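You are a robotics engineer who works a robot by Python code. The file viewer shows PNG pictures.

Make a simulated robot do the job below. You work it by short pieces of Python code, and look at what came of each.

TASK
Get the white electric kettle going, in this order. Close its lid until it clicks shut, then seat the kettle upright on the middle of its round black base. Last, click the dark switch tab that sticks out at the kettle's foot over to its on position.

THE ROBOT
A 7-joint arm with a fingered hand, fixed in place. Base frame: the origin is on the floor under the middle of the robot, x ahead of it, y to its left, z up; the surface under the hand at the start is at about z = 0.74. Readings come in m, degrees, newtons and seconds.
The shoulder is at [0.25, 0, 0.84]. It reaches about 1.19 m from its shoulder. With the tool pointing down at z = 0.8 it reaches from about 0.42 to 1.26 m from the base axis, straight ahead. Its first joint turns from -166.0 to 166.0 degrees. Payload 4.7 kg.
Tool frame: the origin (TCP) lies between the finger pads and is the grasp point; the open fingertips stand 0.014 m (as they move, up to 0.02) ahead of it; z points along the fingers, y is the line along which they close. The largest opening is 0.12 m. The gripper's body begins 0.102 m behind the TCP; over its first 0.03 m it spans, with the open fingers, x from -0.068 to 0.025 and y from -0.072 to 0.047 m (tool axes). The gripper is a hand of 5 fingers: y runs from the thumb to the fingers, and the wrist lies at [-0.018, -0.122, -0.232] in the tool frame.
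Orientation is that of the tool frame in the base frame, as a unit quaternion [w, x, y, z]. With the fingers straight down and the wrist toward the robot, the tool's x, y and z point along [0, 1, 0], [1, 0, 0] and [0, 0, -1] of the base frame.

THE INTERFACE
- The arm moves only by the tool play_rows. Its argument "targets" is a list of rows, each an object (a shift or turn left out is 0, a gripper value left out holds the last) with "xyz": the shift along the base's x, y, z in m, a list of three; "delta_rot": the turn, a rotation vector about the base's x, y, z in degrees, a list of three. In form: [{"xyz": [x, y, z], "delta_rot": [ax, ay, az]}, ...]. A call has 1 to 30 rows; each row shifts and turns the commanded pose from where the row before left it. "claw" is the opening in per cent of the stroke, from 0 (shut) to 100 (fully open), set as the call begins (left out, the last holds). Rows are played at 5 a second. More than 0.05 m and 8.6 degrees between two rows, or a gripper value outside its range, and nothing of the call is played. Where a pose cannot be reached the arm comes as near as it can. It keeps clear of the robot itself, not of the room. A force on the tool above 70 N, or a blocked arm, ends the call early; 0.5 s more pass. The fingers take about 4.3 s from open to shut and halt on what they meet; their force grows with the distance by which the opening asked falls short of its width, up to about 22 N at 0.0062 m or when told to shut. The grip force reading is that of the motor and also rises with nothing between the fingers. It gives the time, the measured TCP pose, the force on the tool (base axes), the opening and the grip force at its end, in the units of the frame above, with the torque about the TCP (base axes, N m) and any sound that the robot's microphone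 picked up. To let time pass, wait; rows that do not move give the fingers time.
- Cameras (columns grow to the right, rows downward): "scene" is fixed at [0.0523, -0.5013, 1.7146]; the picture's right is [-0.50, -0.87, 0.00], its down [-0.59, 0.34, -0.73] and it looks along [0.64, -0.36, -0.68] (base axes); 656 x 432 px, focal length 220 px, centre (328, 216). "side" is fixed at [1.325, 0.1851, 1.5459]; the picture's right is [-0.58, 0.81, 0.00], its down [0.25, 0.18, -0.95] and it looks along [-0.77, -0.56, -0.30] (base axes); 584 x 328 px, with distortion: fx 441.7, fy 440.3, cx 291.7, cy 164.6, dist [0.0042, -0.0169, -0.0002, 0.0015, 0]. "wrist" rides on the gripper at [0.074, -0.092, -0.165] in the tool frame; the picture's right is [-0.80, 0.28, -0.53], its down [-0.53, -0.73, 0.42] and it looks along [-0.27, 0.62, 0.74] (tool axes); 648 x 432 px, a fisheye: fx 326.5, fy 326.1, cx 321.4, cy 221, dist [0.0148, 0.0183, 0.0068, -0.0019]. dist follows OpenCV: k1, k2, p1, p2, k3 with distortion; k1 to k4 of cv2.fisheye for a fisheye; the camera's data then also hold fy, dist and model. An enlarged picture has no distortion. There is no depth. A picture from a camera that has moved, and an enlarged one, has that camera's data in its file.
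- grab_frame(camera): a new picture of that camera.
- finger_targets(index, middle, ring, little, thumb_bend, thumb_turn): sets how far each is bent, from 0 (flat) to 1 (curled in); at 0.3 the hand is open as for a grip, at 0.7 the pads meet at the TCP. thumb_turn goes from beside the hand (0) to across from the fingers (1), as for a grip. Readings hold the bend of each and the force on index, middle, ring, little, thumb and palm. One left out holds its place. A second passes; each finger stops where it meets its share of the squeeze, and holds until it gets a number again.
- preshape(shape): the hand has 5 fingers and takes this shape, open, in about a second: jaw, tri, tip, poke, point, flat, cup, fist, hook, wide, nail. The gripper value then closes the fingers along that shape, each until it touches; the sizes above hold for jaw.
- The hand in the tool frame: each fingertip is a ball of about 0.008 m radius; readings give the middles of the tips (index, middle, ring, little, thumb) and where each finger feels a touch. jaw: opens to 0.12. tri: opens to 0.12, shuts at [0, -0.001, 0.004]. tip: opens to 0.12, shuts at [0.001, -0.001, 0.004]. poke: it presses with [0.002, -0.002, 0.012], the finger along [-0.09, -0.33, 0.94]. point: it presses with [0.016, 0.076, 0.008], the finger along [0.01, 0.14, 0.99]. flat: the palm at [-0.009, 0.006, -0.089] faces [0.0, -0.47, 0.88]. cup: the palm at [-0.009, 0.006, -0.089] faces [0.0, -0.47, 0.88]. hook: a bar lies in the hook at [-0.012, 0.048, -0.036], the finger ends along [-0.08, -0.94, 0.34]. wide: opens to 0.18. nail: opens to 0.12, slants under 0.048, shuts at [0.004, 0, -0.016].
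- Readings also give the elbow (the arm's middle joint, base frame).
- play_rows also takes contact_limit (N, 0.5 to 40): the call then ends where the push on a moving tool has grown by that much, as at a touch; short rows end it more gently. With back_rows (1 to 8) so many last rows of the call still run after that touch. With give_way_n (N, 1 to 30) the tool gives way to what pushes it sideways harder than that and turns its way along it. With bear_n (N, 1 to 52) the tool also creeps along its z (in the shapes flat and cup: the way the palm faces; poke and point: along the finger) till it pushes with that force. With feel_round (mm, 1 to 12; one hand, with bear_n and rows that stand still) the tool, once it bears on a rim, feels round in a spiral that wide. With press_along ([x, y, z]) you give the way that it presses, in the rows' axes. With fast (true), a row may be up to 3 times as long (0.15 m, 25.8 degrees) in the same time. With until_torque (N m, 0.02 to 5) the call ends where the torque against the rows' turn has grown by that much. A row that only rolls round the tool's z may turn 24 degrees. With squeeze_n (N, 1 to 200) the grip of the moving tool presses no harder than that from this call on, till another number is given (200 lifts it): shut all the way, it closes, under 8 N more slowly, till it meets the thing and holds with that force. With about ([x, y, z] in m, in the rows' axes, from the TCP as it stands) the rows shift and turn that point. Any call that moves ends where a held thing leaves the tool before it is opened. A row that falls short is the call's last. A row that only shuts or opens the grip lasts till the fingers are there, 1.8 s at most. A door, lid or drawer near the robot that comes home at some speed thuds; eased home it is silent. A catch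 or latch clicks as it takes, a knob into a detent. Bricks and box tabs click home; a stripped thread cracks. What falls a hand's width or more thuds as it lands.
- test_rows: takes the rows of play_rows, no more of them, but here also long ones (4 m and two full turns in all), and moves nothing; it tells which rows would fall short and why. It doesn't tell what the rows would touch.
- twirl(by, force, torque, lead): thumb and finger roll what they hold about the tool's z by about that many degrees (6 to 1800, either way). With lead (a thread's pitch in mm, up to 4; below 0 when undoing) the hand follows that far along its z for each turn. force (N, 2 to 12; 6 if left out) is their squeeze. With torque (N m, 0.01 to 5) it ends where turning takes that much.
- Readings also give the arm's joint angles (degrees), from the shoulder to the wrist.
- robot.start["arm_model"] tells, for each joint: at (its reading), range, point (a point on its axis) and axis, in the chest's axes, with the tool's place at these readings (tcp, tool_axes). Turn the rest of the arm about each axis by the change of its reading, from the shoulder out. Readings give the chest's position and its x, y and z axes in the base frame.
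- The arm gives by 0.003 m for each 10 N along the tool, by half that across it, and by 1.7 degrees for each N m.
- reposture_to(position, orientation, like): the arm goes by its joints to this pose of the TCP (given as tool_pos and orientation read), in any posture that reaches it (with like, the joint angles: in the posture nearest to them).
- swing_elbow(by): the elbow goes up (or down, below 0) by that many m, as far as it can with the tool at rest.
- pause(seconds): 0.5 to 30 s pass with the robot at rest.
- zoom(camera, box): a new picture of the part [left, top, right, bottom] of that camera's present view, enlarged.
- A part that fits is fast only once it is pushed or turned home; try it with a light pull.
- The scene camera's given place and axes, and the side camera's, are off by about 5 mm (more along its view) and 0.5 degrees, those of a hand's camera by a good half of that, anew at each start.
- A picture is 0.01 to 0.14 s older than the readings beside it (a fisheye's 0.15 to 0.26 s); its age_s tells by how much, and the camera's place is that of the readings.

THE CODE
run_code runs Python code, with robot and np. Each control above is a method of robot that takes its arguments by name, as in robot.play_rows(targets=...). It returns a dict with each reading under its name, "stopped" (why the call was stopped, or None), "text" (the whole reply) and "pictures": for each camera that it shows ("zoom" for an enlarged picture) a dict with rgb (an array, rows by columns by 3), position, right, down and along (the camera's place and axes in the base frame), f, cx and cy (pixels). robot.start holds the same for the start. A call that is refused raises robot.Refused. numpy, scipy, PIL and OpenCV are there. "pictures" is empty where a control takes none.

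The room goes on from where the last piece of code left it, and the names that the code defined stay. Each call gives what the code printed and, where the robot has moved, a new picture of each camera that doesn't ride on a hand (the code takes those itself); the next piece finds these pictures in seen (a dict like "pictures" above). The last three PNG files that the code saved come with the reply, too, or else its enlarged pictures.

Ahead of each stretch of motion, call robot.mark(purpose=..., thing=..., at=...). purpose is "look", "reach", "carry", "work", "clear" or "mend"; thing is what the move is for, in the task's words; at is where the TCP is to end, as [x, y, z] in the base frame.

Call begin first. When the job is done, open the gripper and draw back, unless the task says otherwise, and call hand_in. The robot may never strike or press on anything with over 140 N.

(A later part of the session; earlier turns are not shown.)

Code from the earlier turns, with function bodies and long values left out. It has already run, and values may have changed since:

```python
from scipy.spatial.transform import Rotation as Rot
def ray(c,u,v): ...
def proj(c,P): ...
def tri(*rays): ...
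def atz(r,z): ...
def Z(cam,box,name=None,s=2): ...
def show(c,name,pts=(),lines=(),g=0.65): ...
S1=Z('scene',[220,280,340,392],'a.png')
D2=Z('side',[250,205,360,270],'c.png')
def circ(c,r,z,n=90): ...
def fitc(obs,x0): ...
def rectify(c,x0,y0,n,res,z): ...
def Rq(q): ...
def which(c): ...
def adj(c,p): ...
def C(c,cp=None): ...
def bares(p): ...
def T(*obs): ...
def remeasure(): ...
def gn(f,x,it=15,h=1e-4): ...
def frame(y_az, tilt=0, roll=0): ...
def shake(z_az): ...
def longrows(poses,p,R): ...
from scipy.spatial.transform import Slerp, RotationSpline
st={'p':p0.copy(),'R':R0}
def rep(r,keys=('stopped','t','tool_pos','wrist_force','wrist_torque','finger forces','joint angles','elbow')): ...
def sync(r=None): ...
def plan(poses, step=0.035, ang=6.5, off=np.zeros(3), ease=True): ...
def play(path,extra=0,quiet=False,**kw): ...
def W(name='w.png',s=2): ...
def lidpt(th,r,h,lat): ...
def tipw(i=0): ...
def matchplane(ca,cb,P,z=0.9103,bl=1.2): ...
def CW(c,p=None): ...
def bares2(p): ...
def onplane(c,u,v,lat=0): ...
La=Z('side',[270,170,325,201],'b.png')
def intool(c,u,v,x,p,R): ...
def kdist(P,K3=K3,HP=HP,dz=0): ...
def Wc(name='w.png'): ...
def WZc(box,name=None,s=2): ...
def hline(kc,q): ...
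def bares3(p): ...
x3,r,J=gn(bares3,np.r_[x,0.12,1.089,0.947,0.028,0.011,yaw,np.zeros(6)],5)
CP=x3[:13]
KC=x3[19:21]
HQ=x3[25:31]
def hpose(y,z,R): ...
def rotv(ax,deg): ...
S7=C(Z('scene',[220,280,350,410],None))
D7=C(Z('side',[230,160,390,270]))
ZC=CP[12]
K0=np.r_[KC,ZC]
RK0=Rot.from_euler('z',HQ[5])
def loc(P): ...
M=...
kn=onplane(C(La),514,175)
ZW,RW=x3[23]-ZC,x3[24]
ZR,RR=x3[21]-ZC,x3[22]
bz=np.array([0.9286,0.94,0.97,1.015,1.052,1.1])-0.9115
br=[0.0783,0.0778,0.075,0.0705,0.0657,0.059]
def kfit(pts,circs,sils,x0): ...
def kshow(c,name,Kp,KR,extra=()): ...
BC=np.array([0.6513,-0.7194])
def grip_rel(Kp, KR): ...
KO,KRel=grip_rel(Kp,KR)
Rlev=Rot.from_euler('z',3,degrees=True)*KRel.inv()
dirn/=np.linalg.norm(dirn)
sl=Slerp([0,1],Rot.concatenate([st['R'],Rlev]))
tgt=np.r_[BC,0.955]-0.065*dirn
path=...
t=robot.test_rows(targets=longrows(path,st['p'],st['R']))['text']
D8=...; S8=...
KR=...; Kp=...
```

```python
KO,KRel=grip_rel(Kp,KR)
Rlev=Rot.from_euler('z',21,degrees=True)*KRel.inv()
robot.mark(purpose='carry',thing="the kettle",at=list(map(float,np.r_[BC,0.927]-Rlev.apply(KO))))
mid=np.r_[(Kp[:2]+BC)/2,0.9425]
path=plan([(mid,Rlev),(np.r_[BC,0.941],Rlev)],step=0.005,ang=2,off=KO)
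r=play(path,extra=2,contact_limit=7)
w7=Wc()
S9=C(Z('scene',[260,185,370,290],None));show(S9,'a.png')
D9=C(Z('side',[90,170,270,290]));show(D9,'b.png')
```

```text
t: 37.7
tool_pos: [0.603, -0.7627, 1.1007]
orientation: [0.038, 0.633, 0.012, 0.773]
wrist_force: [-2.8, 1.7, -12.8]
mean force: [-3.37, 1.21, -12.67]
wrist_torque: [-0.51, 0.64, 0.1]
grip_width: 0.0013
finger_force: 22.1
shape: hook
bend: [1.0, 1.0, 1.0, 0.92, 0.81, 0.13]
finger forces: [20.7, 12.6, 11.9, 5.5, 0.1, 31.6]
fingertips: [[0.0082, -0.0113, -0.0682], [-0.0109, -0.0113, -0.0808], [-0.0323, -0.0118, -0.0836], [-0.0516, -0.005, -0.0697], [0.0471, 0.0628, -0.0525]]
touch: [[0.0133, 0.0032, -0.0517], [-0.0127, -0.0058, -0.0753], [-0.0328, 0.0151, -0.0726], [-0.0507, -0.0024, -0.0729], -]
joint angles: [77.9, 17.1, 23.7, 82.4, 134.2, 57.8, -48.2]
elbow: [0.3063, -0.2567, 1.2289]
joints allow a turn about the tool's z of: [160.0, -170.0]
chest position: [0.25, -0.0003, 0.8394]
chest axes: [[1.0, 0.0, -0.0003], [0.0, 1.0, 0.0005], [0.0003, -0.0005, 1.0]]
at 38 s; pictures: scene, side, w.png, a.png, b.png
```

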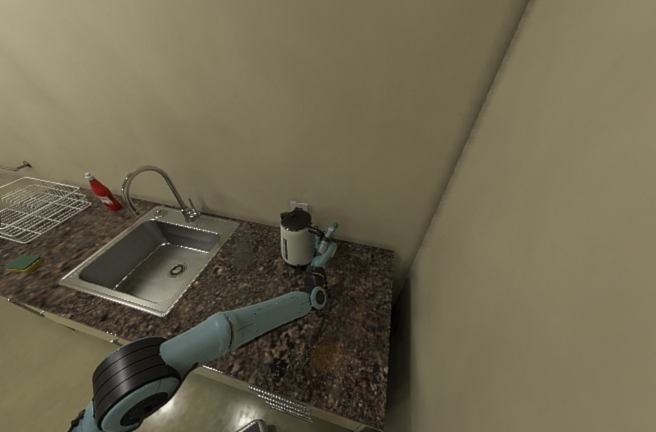

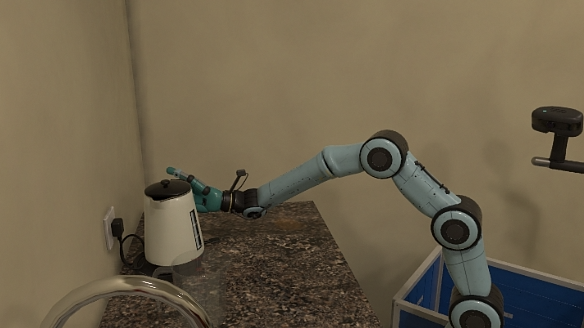

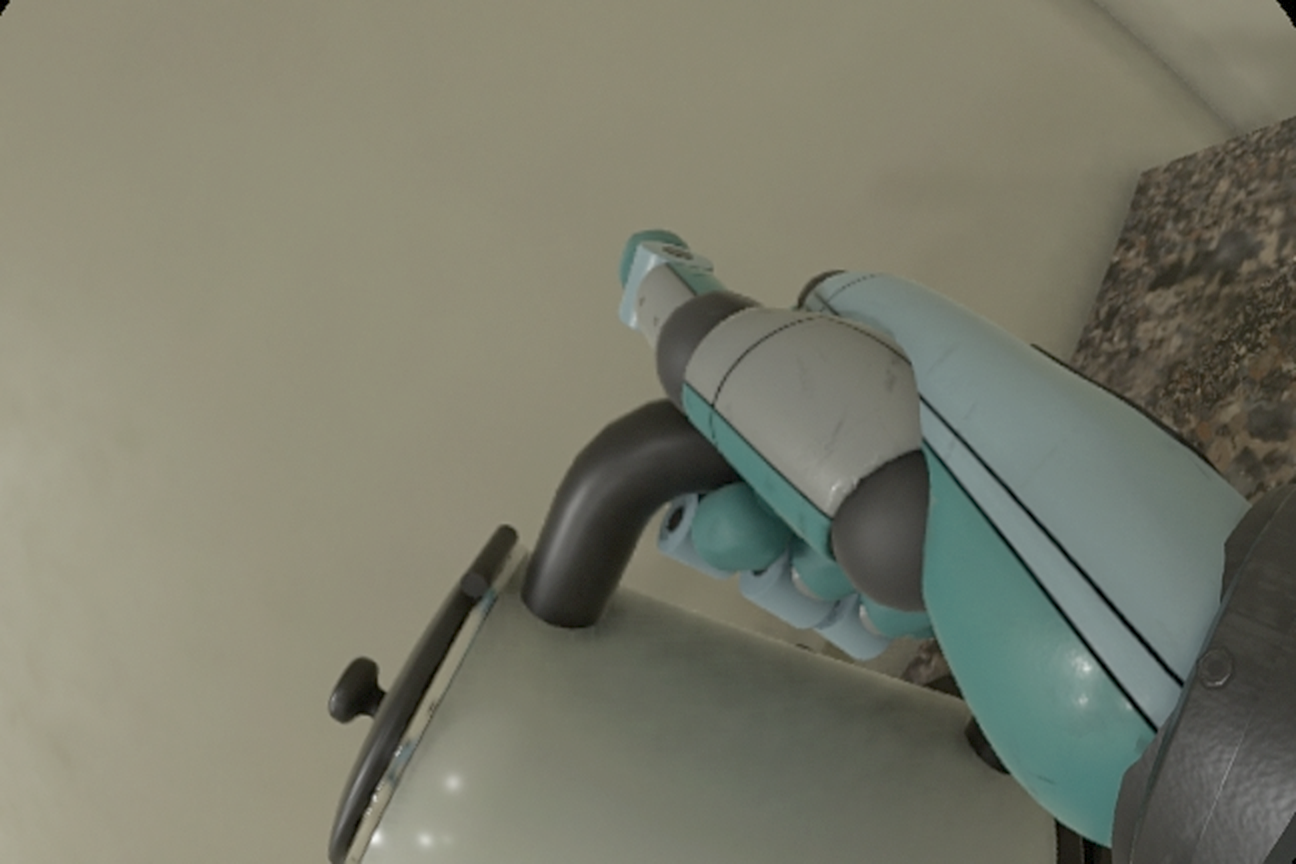

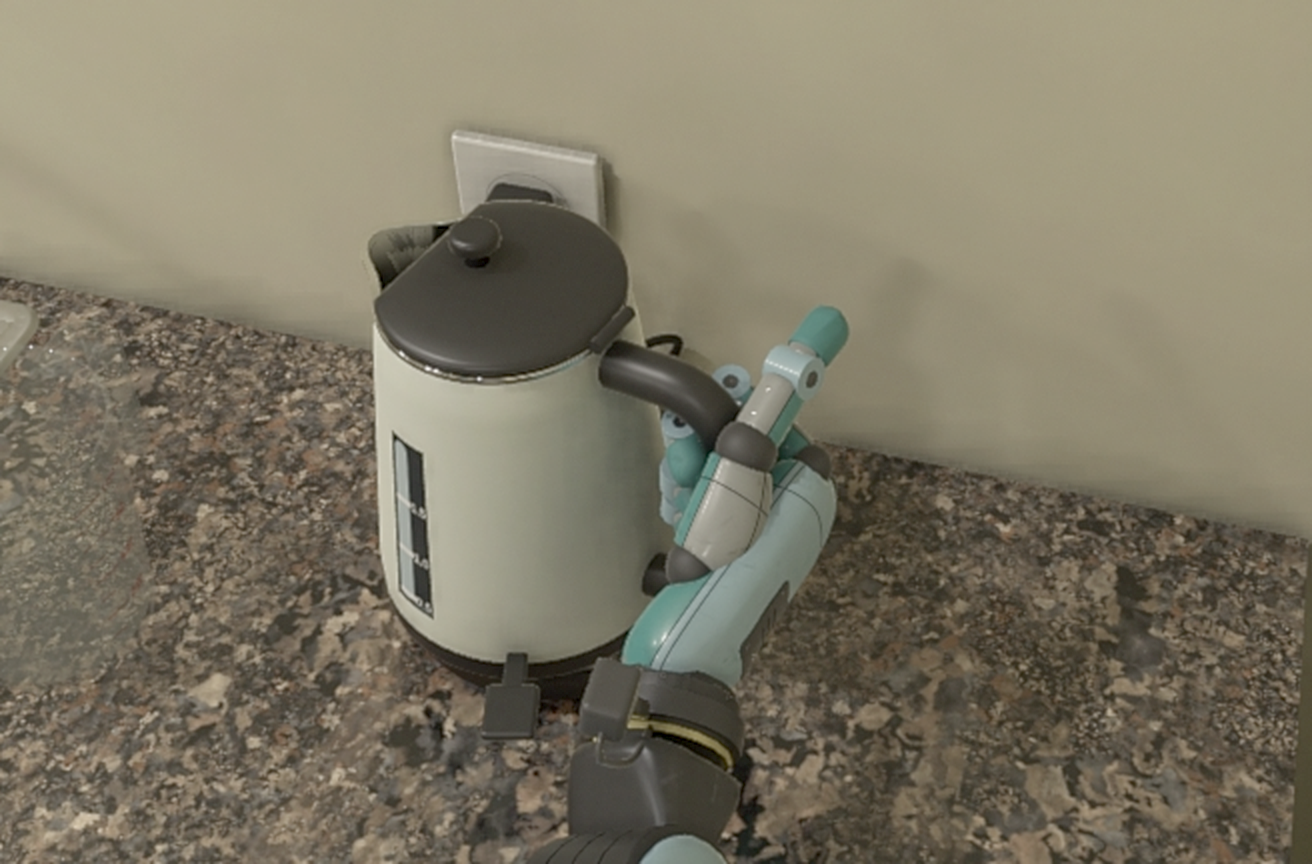

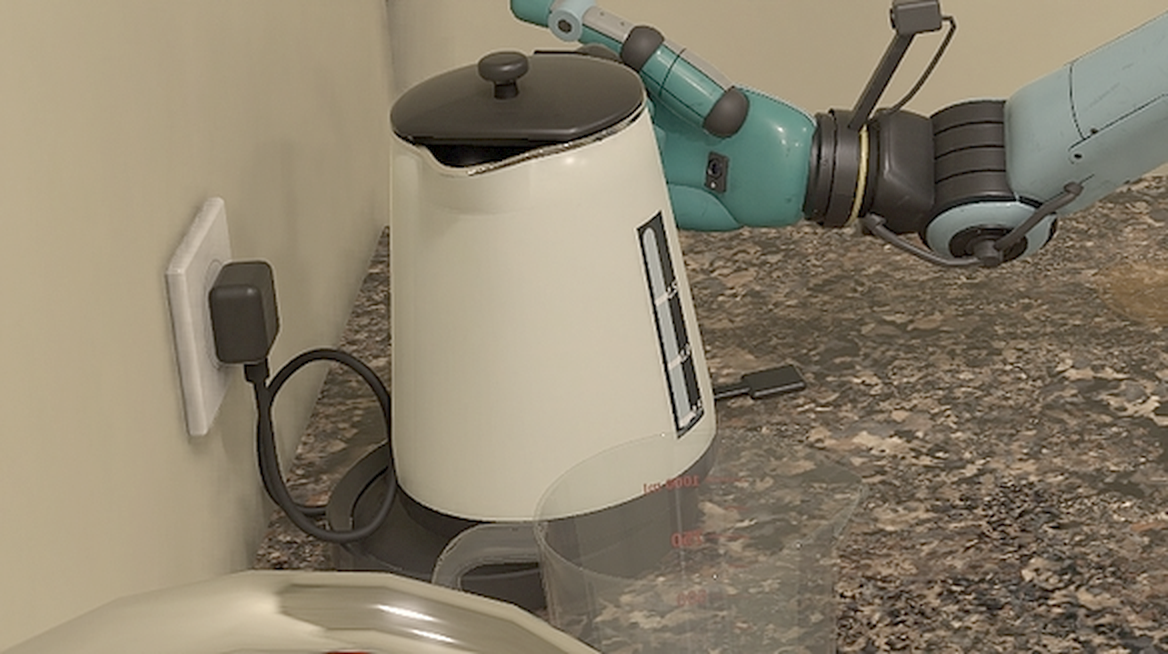

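```python
Kp,KR=kfit([(S9,'knob',(476,231)),(D9,'knob',(503,60)),(S9,'tabOL',(482,733)),(S9,'tabOR',(535,734)),(S9,'tabIL',(488,685)),(S9,'tabIR',(539,686)),(D9,'tabOL',(806,381)),(D9,'tabOR',(792,364)),(D9,'tabIR',(743,376))],
 [(D9,(ZW,RW),[(397,482),(430,508),(500,522),(600,512),(660,489),(700,459),(716,430)]),(S9,(ZW,RW),[(400,612),(440,646),(490,662),(560,660),(620,635)]),(S9,(ZR,RR),[(385,343),(430,374),(480,383),(550,371),(630,290)]),(D9,(ZR,RR),[(590,145),(630,122)])],
 [(D9,[(391,200),(391,300),(392,400),(662,170),(688,270),(710,380)]),(S9,[(375,420),(381,530),(641,330),(660,425)])],np.r_[BC,0.94,0,0.0,0.5])
print('lowest',(Kp+KR.apply(circ((0,0),0.076,0)))[:,2].min())
ex=[circ(BC,0.0892,0.9338),Kp+KR.apply(circ((0,0),0.076,0))]
kshow(S9,'a.png',Kp,KR,ex)
D10=C(Z('side',[100,200,210,285]));kshow(D10,'b.png',Kp,KR,ex)
show(C(Z('side',[112,228,182,282])),'c.png',g=0.5)
```

```text
kettle [ 0.6376 -0.6991  0.9422] ypr [31.   0.6  1. ] res [-0.6  1.4 -1.8 -0.   0.1  0.  -0.4 -1.8  0.7 -0.9  0.7 -0.8 -0.4 -1.4
  0.5 -0.8  0.1 -0.4 -0.   1.4 -0.7 -0.4  0.4  0.5  0.1 -0.2 -0.1  0.4
 -0.6 -0.7  0.1  0.1 -0.3 -0.4  0.2  0.3  0.2  0.4 -0.   0.6  0.9  0.7
 -0.1 -0.2  1.9  0.1 -0.1 -0.8 -0.3 -0.8  0.  -0.3 -0.5 -0.9 -0.3 -2. ]
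lowest 0.9405800687859406
at 38 s; pictures: a.png, b.png, c.png
```

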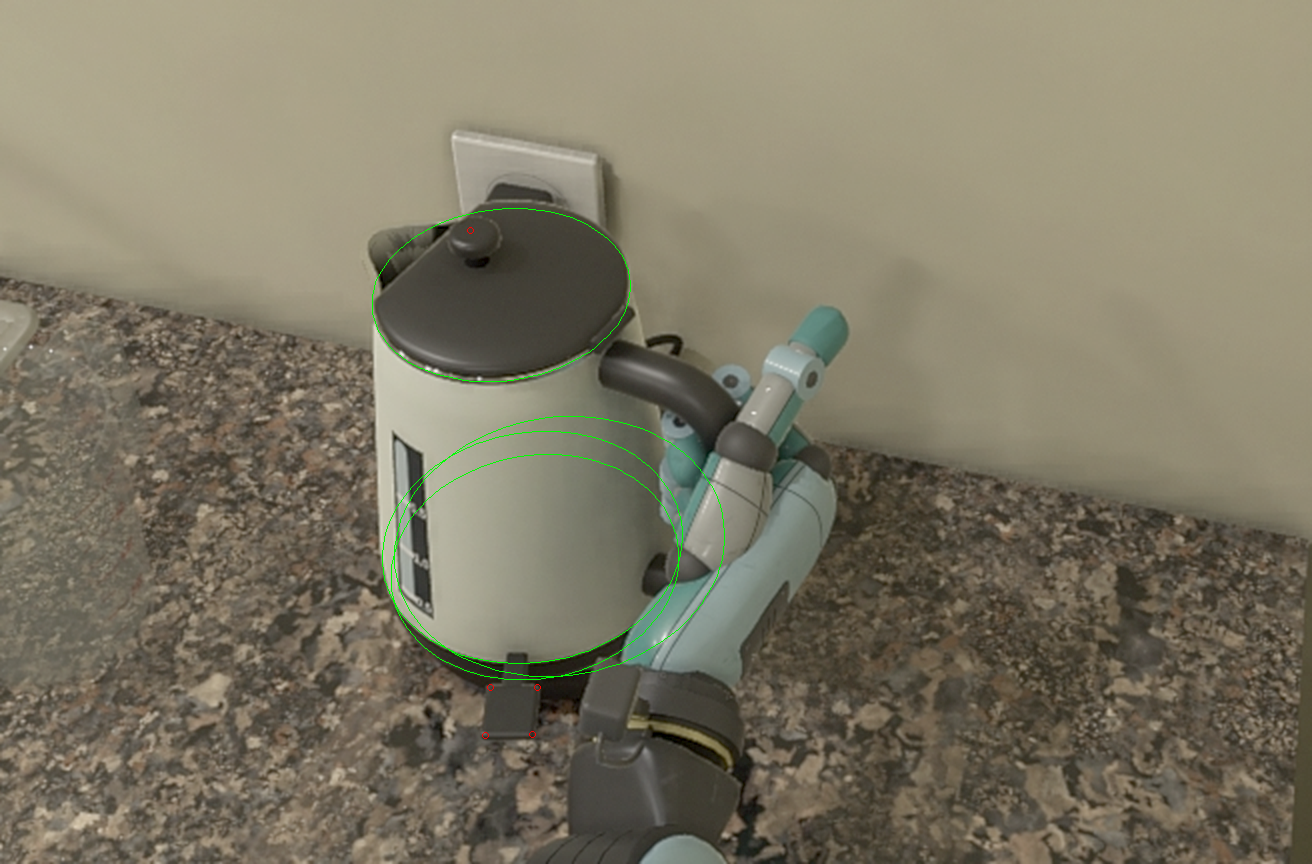

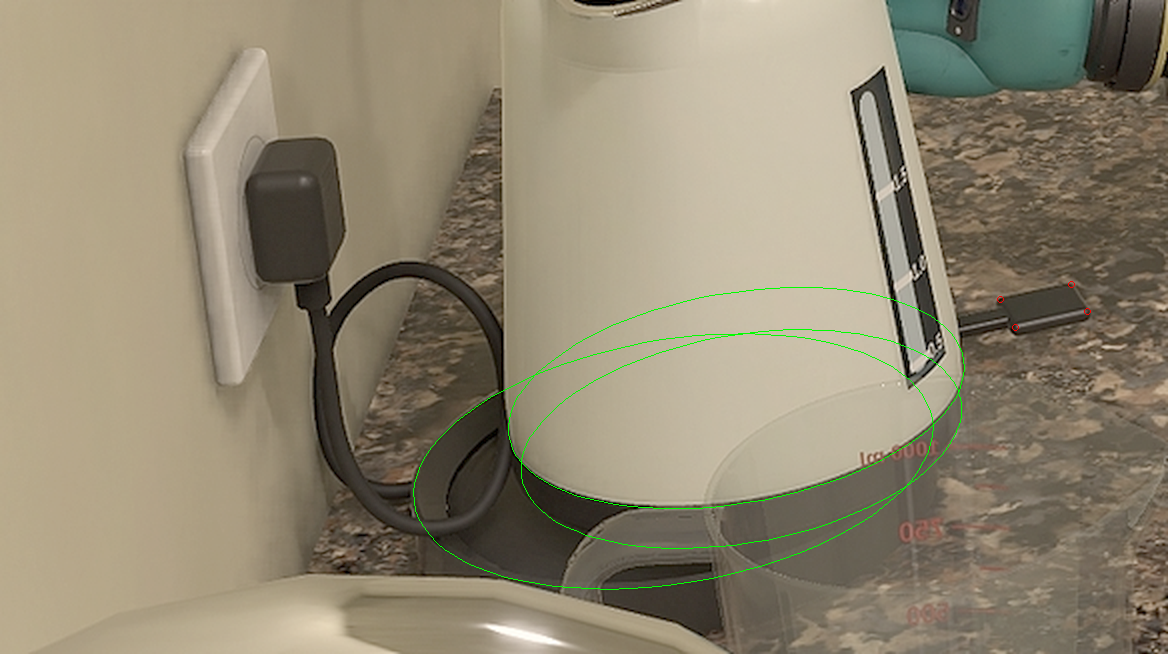

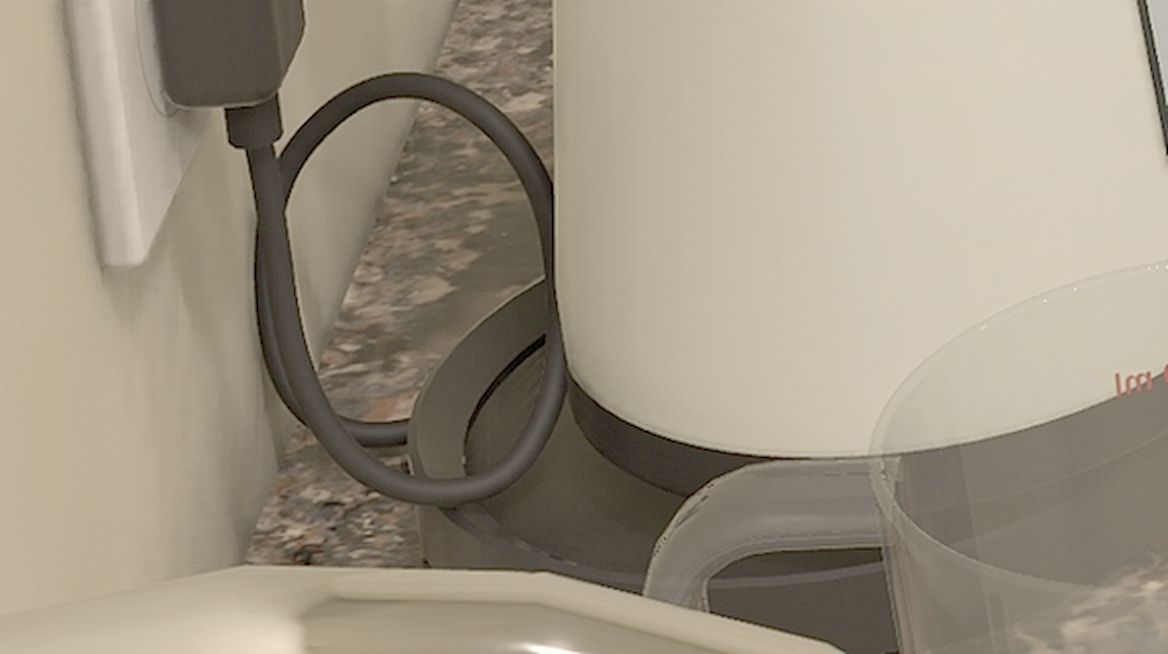

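```python
KO,KRel=grip_rel(Kp,KR)
Rlev=Rot.from_euler('z',3,degrees=True)*KRel.inv()
robot.mark(purpose='carry',thing="the kettle",at=list(map(float,np.r_[BC,0.927]-Rlev.apply(KO))))
sl=Slerp([0,1],Rot.concatenate([st['R'],Rlev]))
path=plan([(np.r_[Kp[:2]+0.35*(BC-Kp[:2]),0.9415],sl(0.65)),(np.r_[BC+[0.001,-0.001],0.940],Rlev)],step=0.003,ang=2.5,off=KO)
t=robot.test_rows(targets=longrows(path,st['p'],st['R']))['text'];print(len(path),t)
if 'every row is in reach' in t:
    r=play(path,extra=2,contact_limit=10)
    S9=C(Z('scene',[260,185,370,290],None));show(S9,'a.png')
    D9=C(Z('side',[90,170,270,290]));show(D9,'b.png')
    show(C(Z('side',[112,228,182,282])),'c.png',g=0.5,lines=[circ(BC,0.0892,0.9338)])
```

```text
16 would fall short: row 14 (row 14: joint 3, 5 at its end (1 is at the shoulder); short by 0.003 m and 3.0 degrees; another posture of the arm reaches the last pose)
fingertips at the last pose, as now bent (base frame): [[0.539, -0.713, 1.09], [0.531, -0.711, 1.068], [0.532, -0.713, 1.047], [0.545, -0.729, 1.031], [0.508, -0.779, 1.136]]
at 38 s; pictures: scene, side
```

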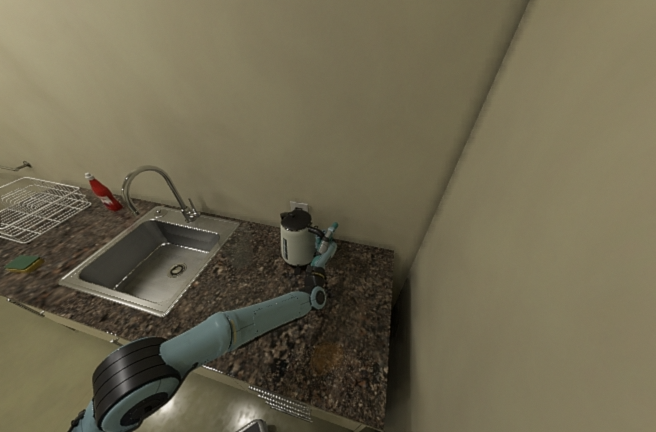

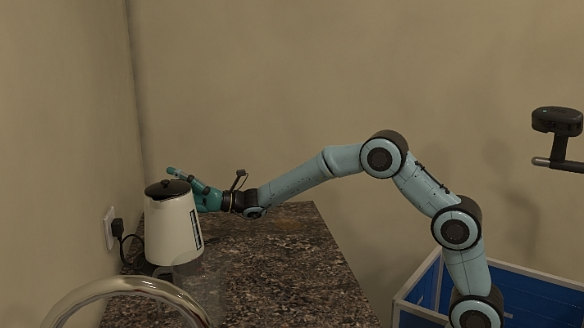

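```python
Rlev=Rot.from_euler('z',18,degrees=True)*KRel.inv()
robot.mark(purpose='carry',thing="the kettle",at=list(map(float,np.r_[BC,0.927]-Rlev.apply(KO))))
sl=Slerp([0,1],Rot.concatenate([st['R'],Rlev]))
path=plan([(np.r_[Kp[:2]+0.4*(BC-Kp[:2]),0.9415],sl(0.65)),(np.r_[BC+[0.0015,-0.002],0.940],Rlev)],step=0.003,ang=2.0,off=KO)
t=robot.test_rows(targets=longrows(path,st['p'],st['R']))['text'];print(len(path),t)
if 'every row is in reach' in t:
    r=play(path,extra=2,contact_limit=10)
    S9=C(Z('scene',[260,185,370,290],None));show(S9,'a.png')
    D9=C(Z('side',[90,170,270,290]));show(D9,'b.png')
    show(C(Z('side',[112,228,182,282])),'c.png',g=0.5,lines=[circ(BC,0.0892,0.9338)])
```

```text
12 every row is in reach
fingertips at the last pose, as now bent (base frame): [[0.542, -0.744, 1.089], [0.534, -0.744, 1.068], [0.535, -0.745, 1.047], [0.551, -0.758, 1.031], [0.529, -0.815, 1.136]]
t: 40.7
tool_pos: [0.6035, -0.7724, 1.0973]
orientation: [0.125, 0.624, -0.059, 0.769]
wrist_force: [-2.7, 2.0, -14.4]
mean force: [-2.74, 2.34, -13.65]
wrist_torque: [-0.37, 0.76, 0.24]
grip_width: 0.0013
finger_force: 22.0
shape: hook
bend: [1.0, 1.0, 1.0, 0.92, 0.81, 0.13]
finger forces: [24.3, 13.2, 11.8, 5.9, 0.1, 32.2]
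fingertips: [[0.0071, -0.0129, -0.0692], [-0.0109, -0.0113, -0.0808], [-0.0323, -0.0118, -0.0836], [-0.0516, -0.005, -0.0697], [0.0471, 0.0628, -0.0525]]
touch: [[0.0127, 0.0031, -0.0522], [-0.0121, -0.0056, -0.0752], [-0.0325, 0.0152, -0.0728], [-0.0506, -0.0016, -0.0728], -]
joint angles: [74.2, 13.3, 26.5, 85.5, 152.6, 51.6, -62.9]
elbow: [0.3164, -0.2361, 1.2356]
joints allow a turn about the tool's z of: [190.0, -150.0]
chest position: [0.2501, -0.0003, 0.8393]
chest axes: [[1.0, 0.0001, -0.0003], [-0.0001, 1.0, 0.0005], [0.0003, -0.0005, 1.0]]
at 41 s; pictures: scene, side, a.png, b.png, c.png
```

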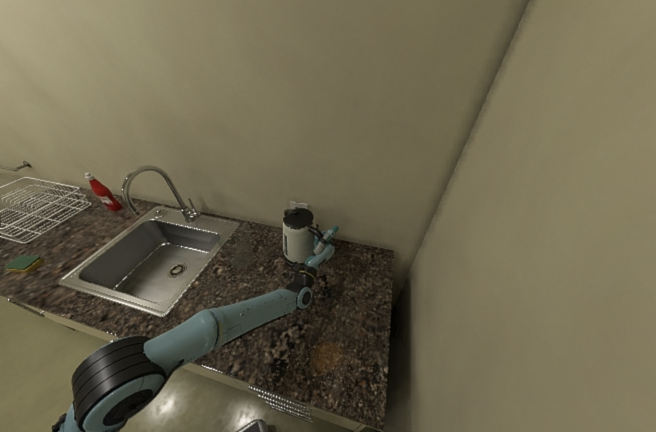

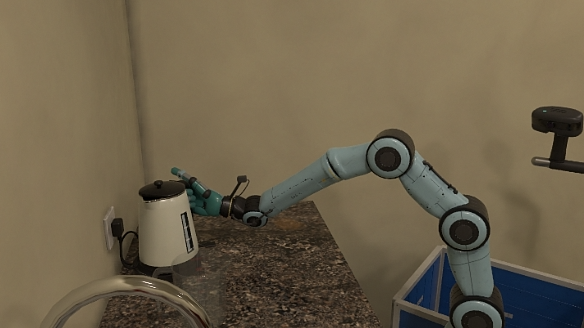

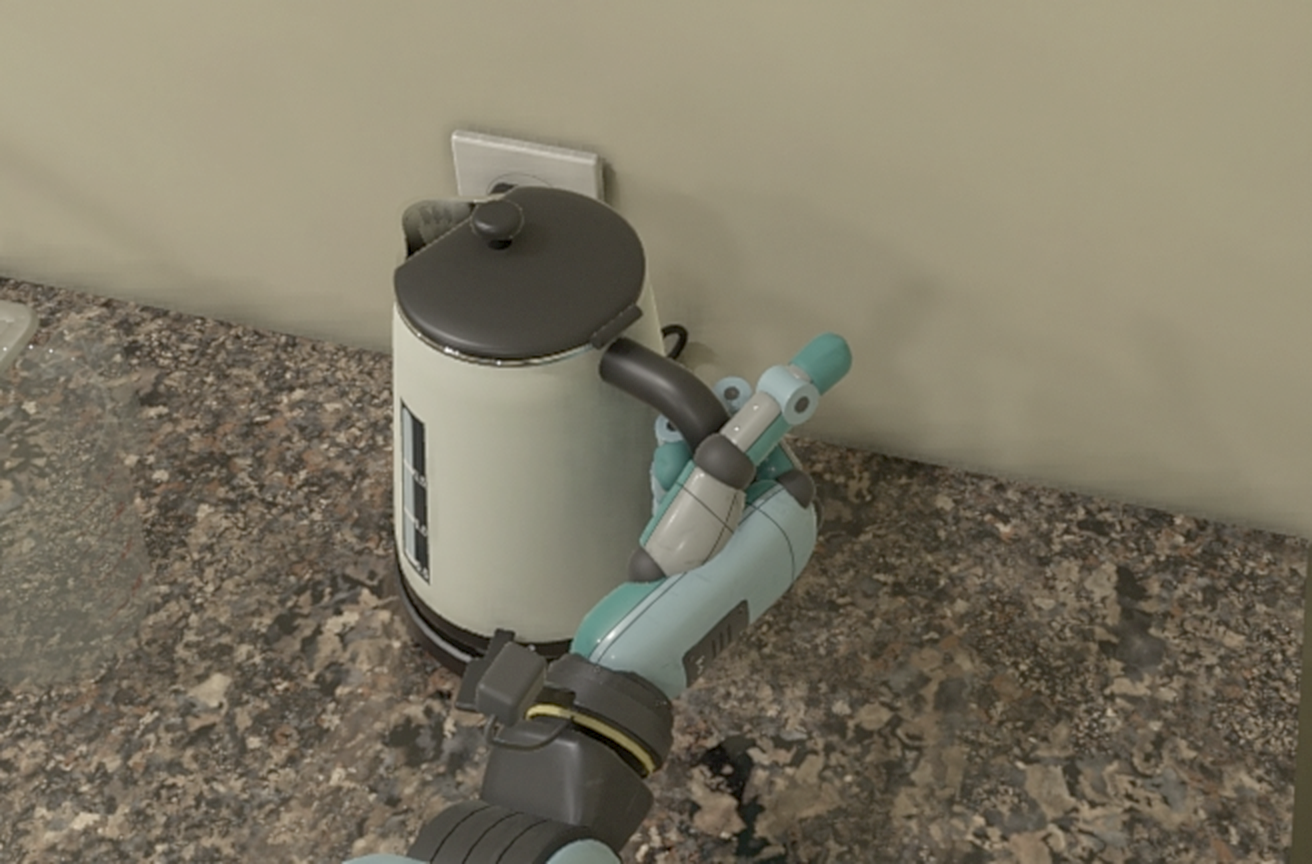

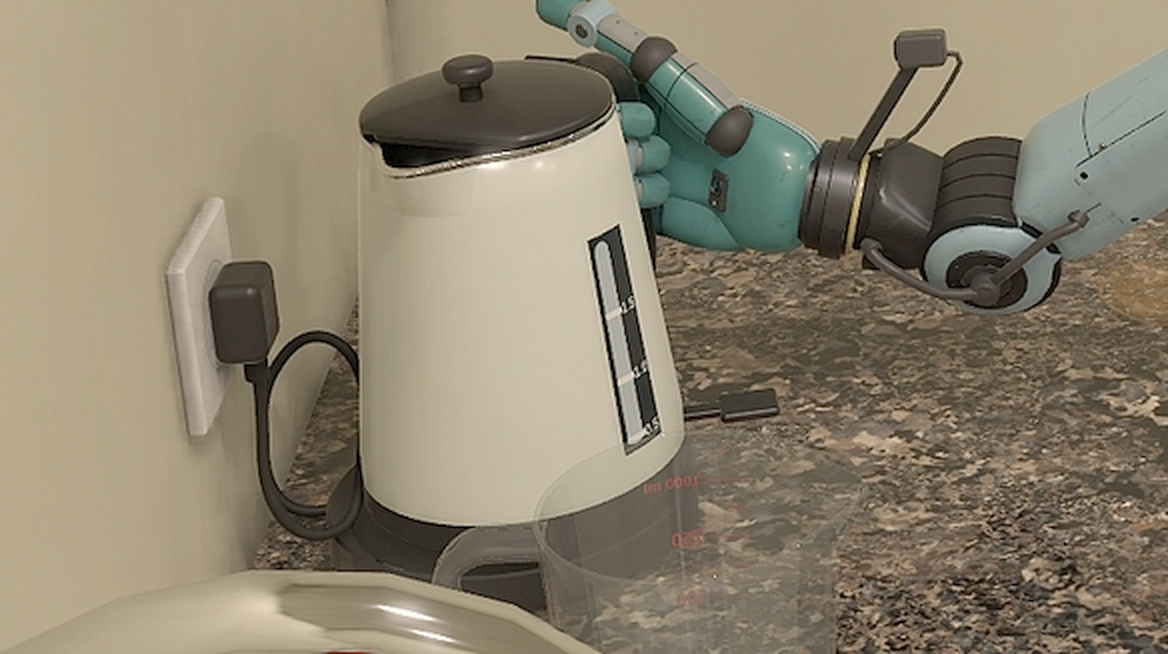

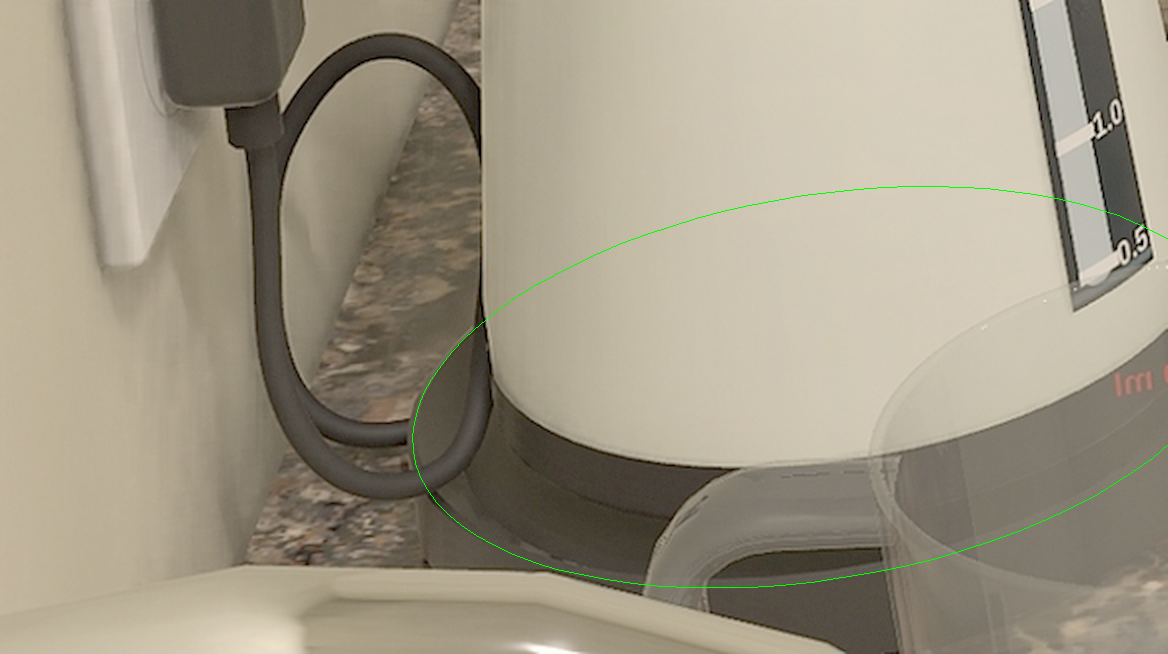

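```python
Kp,KR=kfit([(S9,'knob',(498,213)),(D9,'knob',(467,63)),(S9,'tabOL',(454,704)),(D9,'tabOL',(778,407)),(D9,'tabOR',(773,389)),(D9,'tabIR',(720,395))],
 [(D9,(ZW,RW),[(363,485),(398,512),(470,526),(560,518),(620,498),(665,466),(685,430)]),(S9,(ZW,RW),[(402,572),(425,604),(470,632),(540,643),(570,640)]),(S9,(ZR,RR),[(402,323),(445,355),(500,366),(565,356),(647,275)]),(D9,(ZR,RR),[(560,147),(602,123)])],
 [(D9,[(359,200),(359,300),(359,420),(630,170),(657,280),(679,380)]),(S9,[(393,400),(394,500),(655,300),(664,345)])],np.r_[BC,0.94,0,0.0,0.3])
print('off',Kp[:2]-BC)
ex=[circ(BC,0.0892,0.9338),Kp+KR.apply(circ((0,0),0.076,0))]
kshow(S9,'a.png',Kp,KR,ex)
```

```text
kettle [ 0.6482 -0.7109  0.9398] ypr [21.  -0.1  0.9] res [-0.5  0.9 -1.1 -0.1  0.1  0.3 -0.  -1.3  0.5 -0.7  1.5  0.  -0.5  0.2
  0.6 -0.7  0.5  0.7  0.6 -0.9 -0.7  0.1  0.3 -0.8 -0.6  1.   0.7  0.5
  0.4  0.5  1.4  1.2  0.8 -0.1 -0.3  1.7 -0.1  0.3 -0.6  0.2 -0.9 -0.6
  0.3 -0.5  0.   0.5 -0.1]
off [-0.00314122  0.00854993]
at 41 s; pictures: a.png
```

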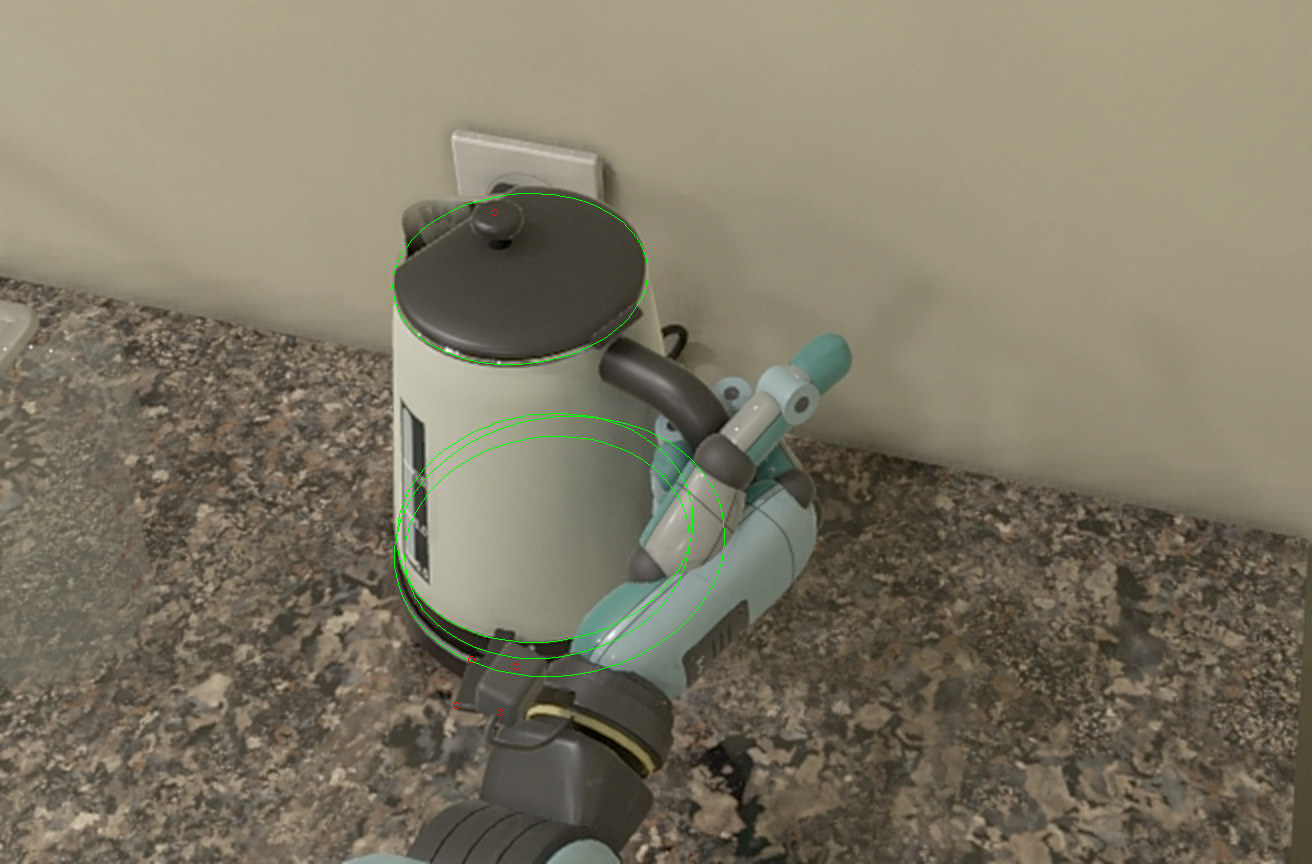

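```python
KO,KRel=grip_rel(Kp,KR)
Rlev=Rot.from_euler('z',21,degrees=True)*KRel.inv()
aim=BC+[0.0006,-0.0015]
robot.mark(purpose='carry',thing="the kettle",at=list(map(float,np.r_[aim,0.925]-Rlev.apply(KO))))
path=plan([(np.r_[aim,0.9365],Rlev),(np.r_[aim,0.918],Rlev)],step=0.002,ang=2.0,off=KO,ease=False)
r=play(path,contact_limit=11)
S9=C(Z('scene',[260,185,370,290],None));show(S9,'a.png')
D9=C(Z('side',[90,170,270,290]));show(D9,'b.png')
show(C(Z('side',[112,228,182,282])),'c.png',g=0.5,lines=[circ(BC,0.0892,0.9338)])
print(st['p']+st['R'].apply(KO))
```

```text
t: 44.5
tool_pos: [0.6064, -0.7817, 1.0848]
orientation: [0.129, 0.623, -0.054, 0.769]
wrist_force: [-2.8, 2.6, -8.6]
wrist_torque: [-0.24, 0.72, 0.13]
grip_width: 0.0013
finger_force: 21.8
shape: hook
bend: [1.0, 1.0, 1.0, 0.92, 0.81, 0.13]
finger forces: [21.8, 13.0, 12.9, 5.9, 0.1, 27.0]
fingertips: [[0.008, -0.0127, -0.0706], [-0.0105, -0.0106, -0.0822], [-0.0323, -0.0128, -0.0852], [-0.0516, -0.005, -0.0697], [0.0471, 0.0628, -0.0525]]
touch: [[0.0139, 0.002, -0.0519], [-0.0119, -0.0057, -0.0768], [-0.0333, 0.0148, -0.072], [-0.0502, -0.0033, -0.0737], -]
joint angles: [74.2, 15.0, 27.0, 84.1, 153.2, 52.9, -63.9]
elbow: [0.3196, -0.2477, 1.2302]
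joints allow a turn about the tool's z of: [190.0, -150.0]
chest position: [0.25, -0.0002, 0.8394]
chest axes: [[1.0, 0.0001, -0.0002], [-0.0001, 1.0, 0.0004], [0.0002, -0.0004, 1.0]]
stopped in row 15: the force on the tool changed by as much as was asked; the commanded pose now lies on the row's line, as far along as the tool got
[ 0.64795718 -0.71886805  0.92472512]
at 44 s; pictures: scene, side, a.png, b.png, c.png
```

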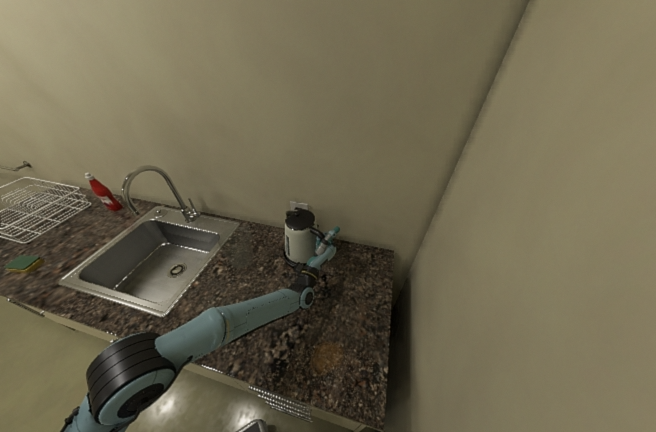

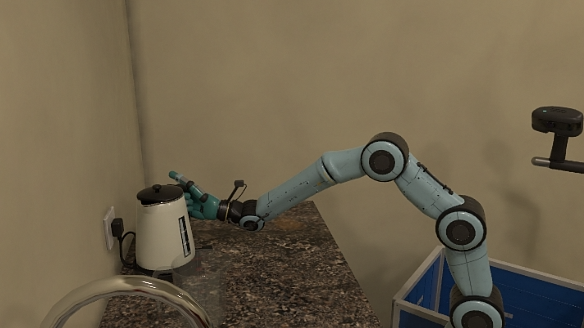

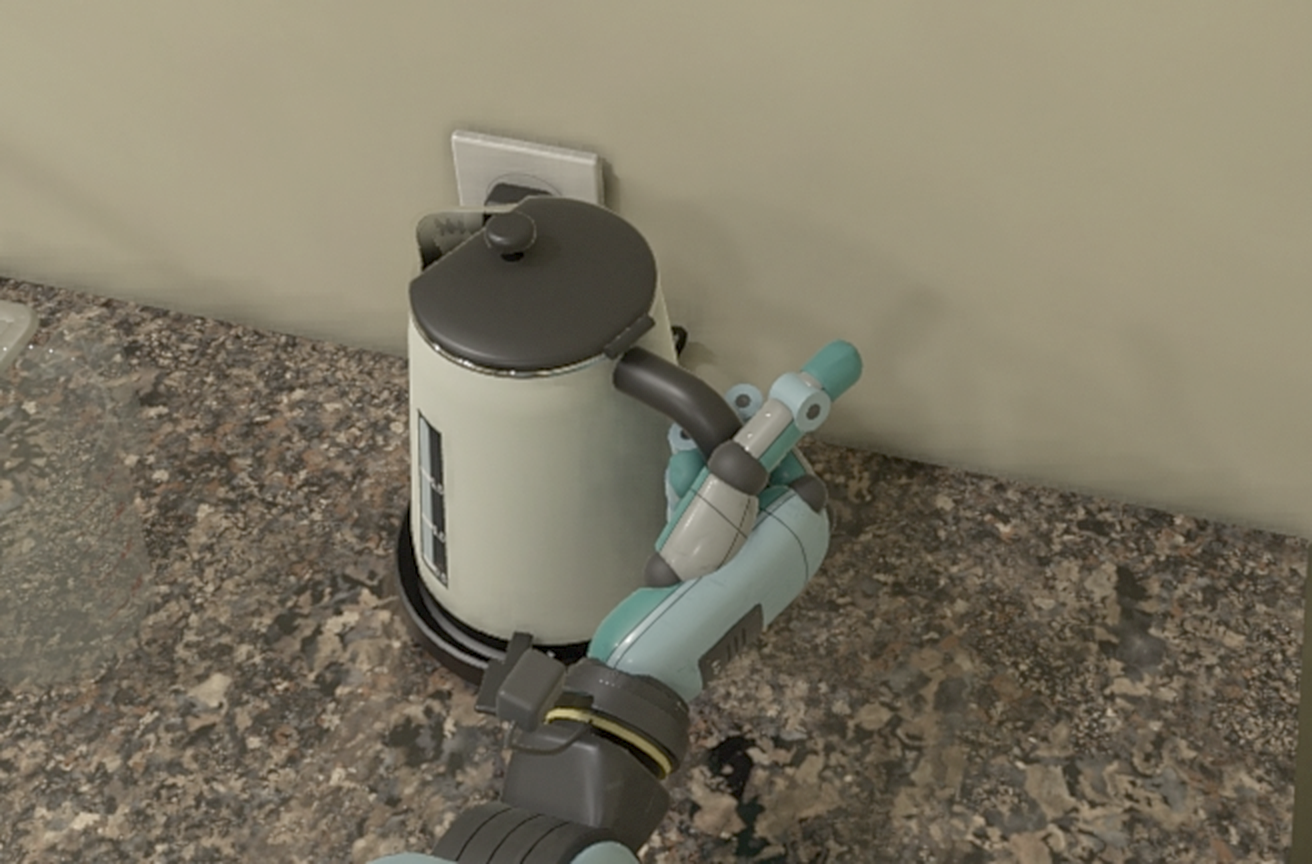

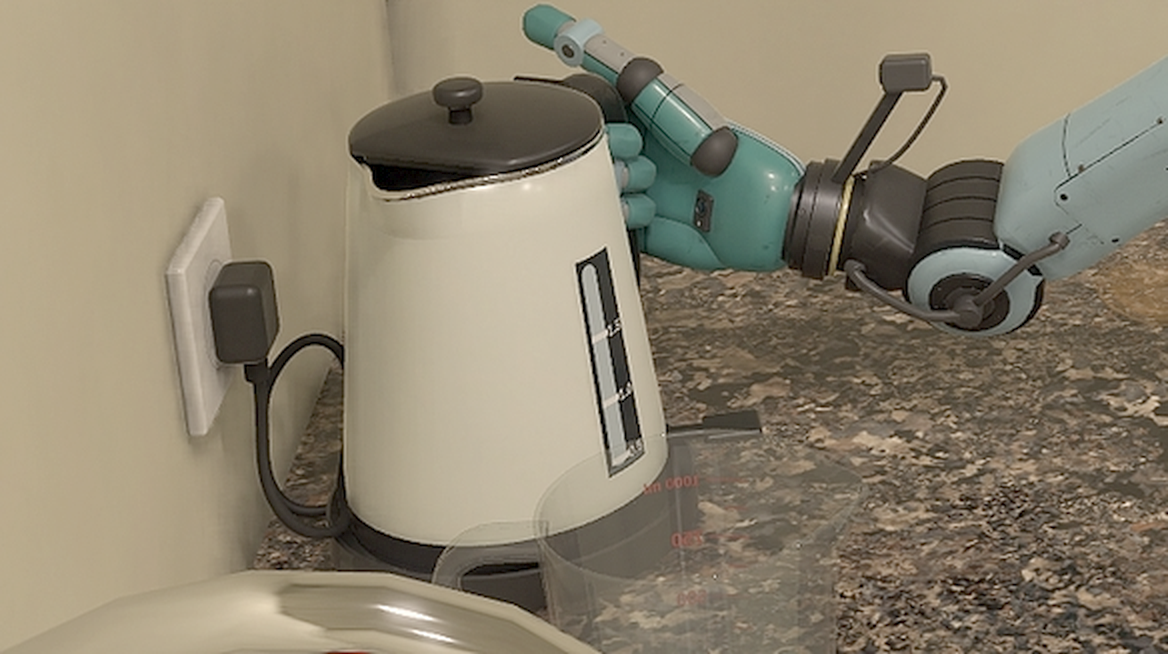

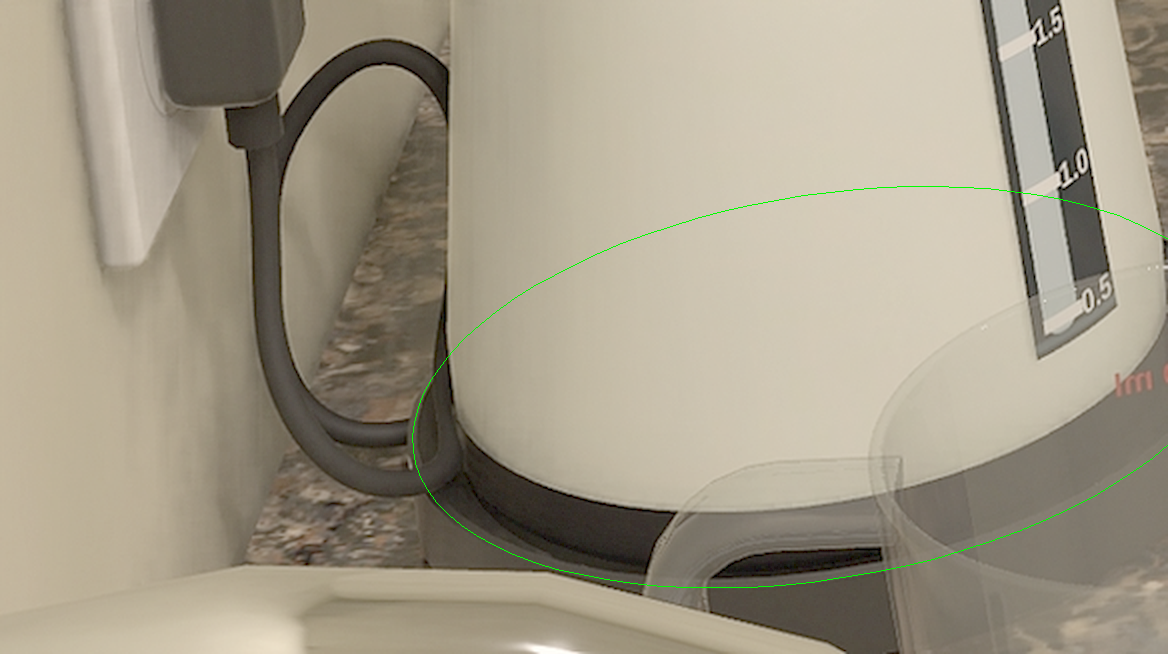

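```python
Kp,KR=kfit([(S9,'knob',(511,226)),(D9,'knob',(458,86)),(S9,'tabOL',(475,705)),(D9,'tabOL',(762,427)),(D9,'tabOR',(756,410)),(D9,'tabIR',(704,416))],
 [(D9,(ZW,RW),[(348,503),(385,532),(440,545),(560,535),(610,514),(650,486),(667,450)]),(S9,(ZW,RW),[(418,570),(442,606),(490,636),(550,645),(585,642)]),(S9,(ZR,RR),[(416,333),(458,365),(515,377),(578,366),(659,286)]),(D9,(ZR,RR),[(550,170),(592,147)])],
 [(D9,[(346,220),(344,300),(344,420),(617,190),(643,300),(663,400)]),(S9,[(409,400),(411,500),(666,305),(676,350)])],np.r_[BC,0.93,0,0.0,0.3])
print('off',Kp[:2]-BC)
ex=[circ(BC,0.0892,0.9338),Kp+KR.apply(circ((0,0),0.076,0))]
kshow(S9,'a.png',Kp,KR,ex)
show(C(Z('scene',[275,235,325,280])),'b.png',g=0.5)
w8=Wc()
```

```text
kettle [ 0.652  -0.7207  0.9279] ypr [21.5 -0.2 -0. ] res [-0.2  1.2 -1.1  0.2 -0.2 -0.1 -0.8 -1.8  0.3 -0.7  2.  -0.4 -0.4  0.
  0.6 -0.3  0.1  0.4  0.2 -0.9 -0.7  0.4 -0.4 -0.5 -1.2  1.   0.7  0.8
  0.3  0.5  1.6  1.1  0.8 -0.4 -0.   1.5  0.4  0.8  0.3 -0.  -0.9 -0.2
  0.4 -0.3  0.1  0.6  0.2]
off [ 0.00067232 -0.00134549]
at 44 s; pictures: a.png, b.png, w.png
```

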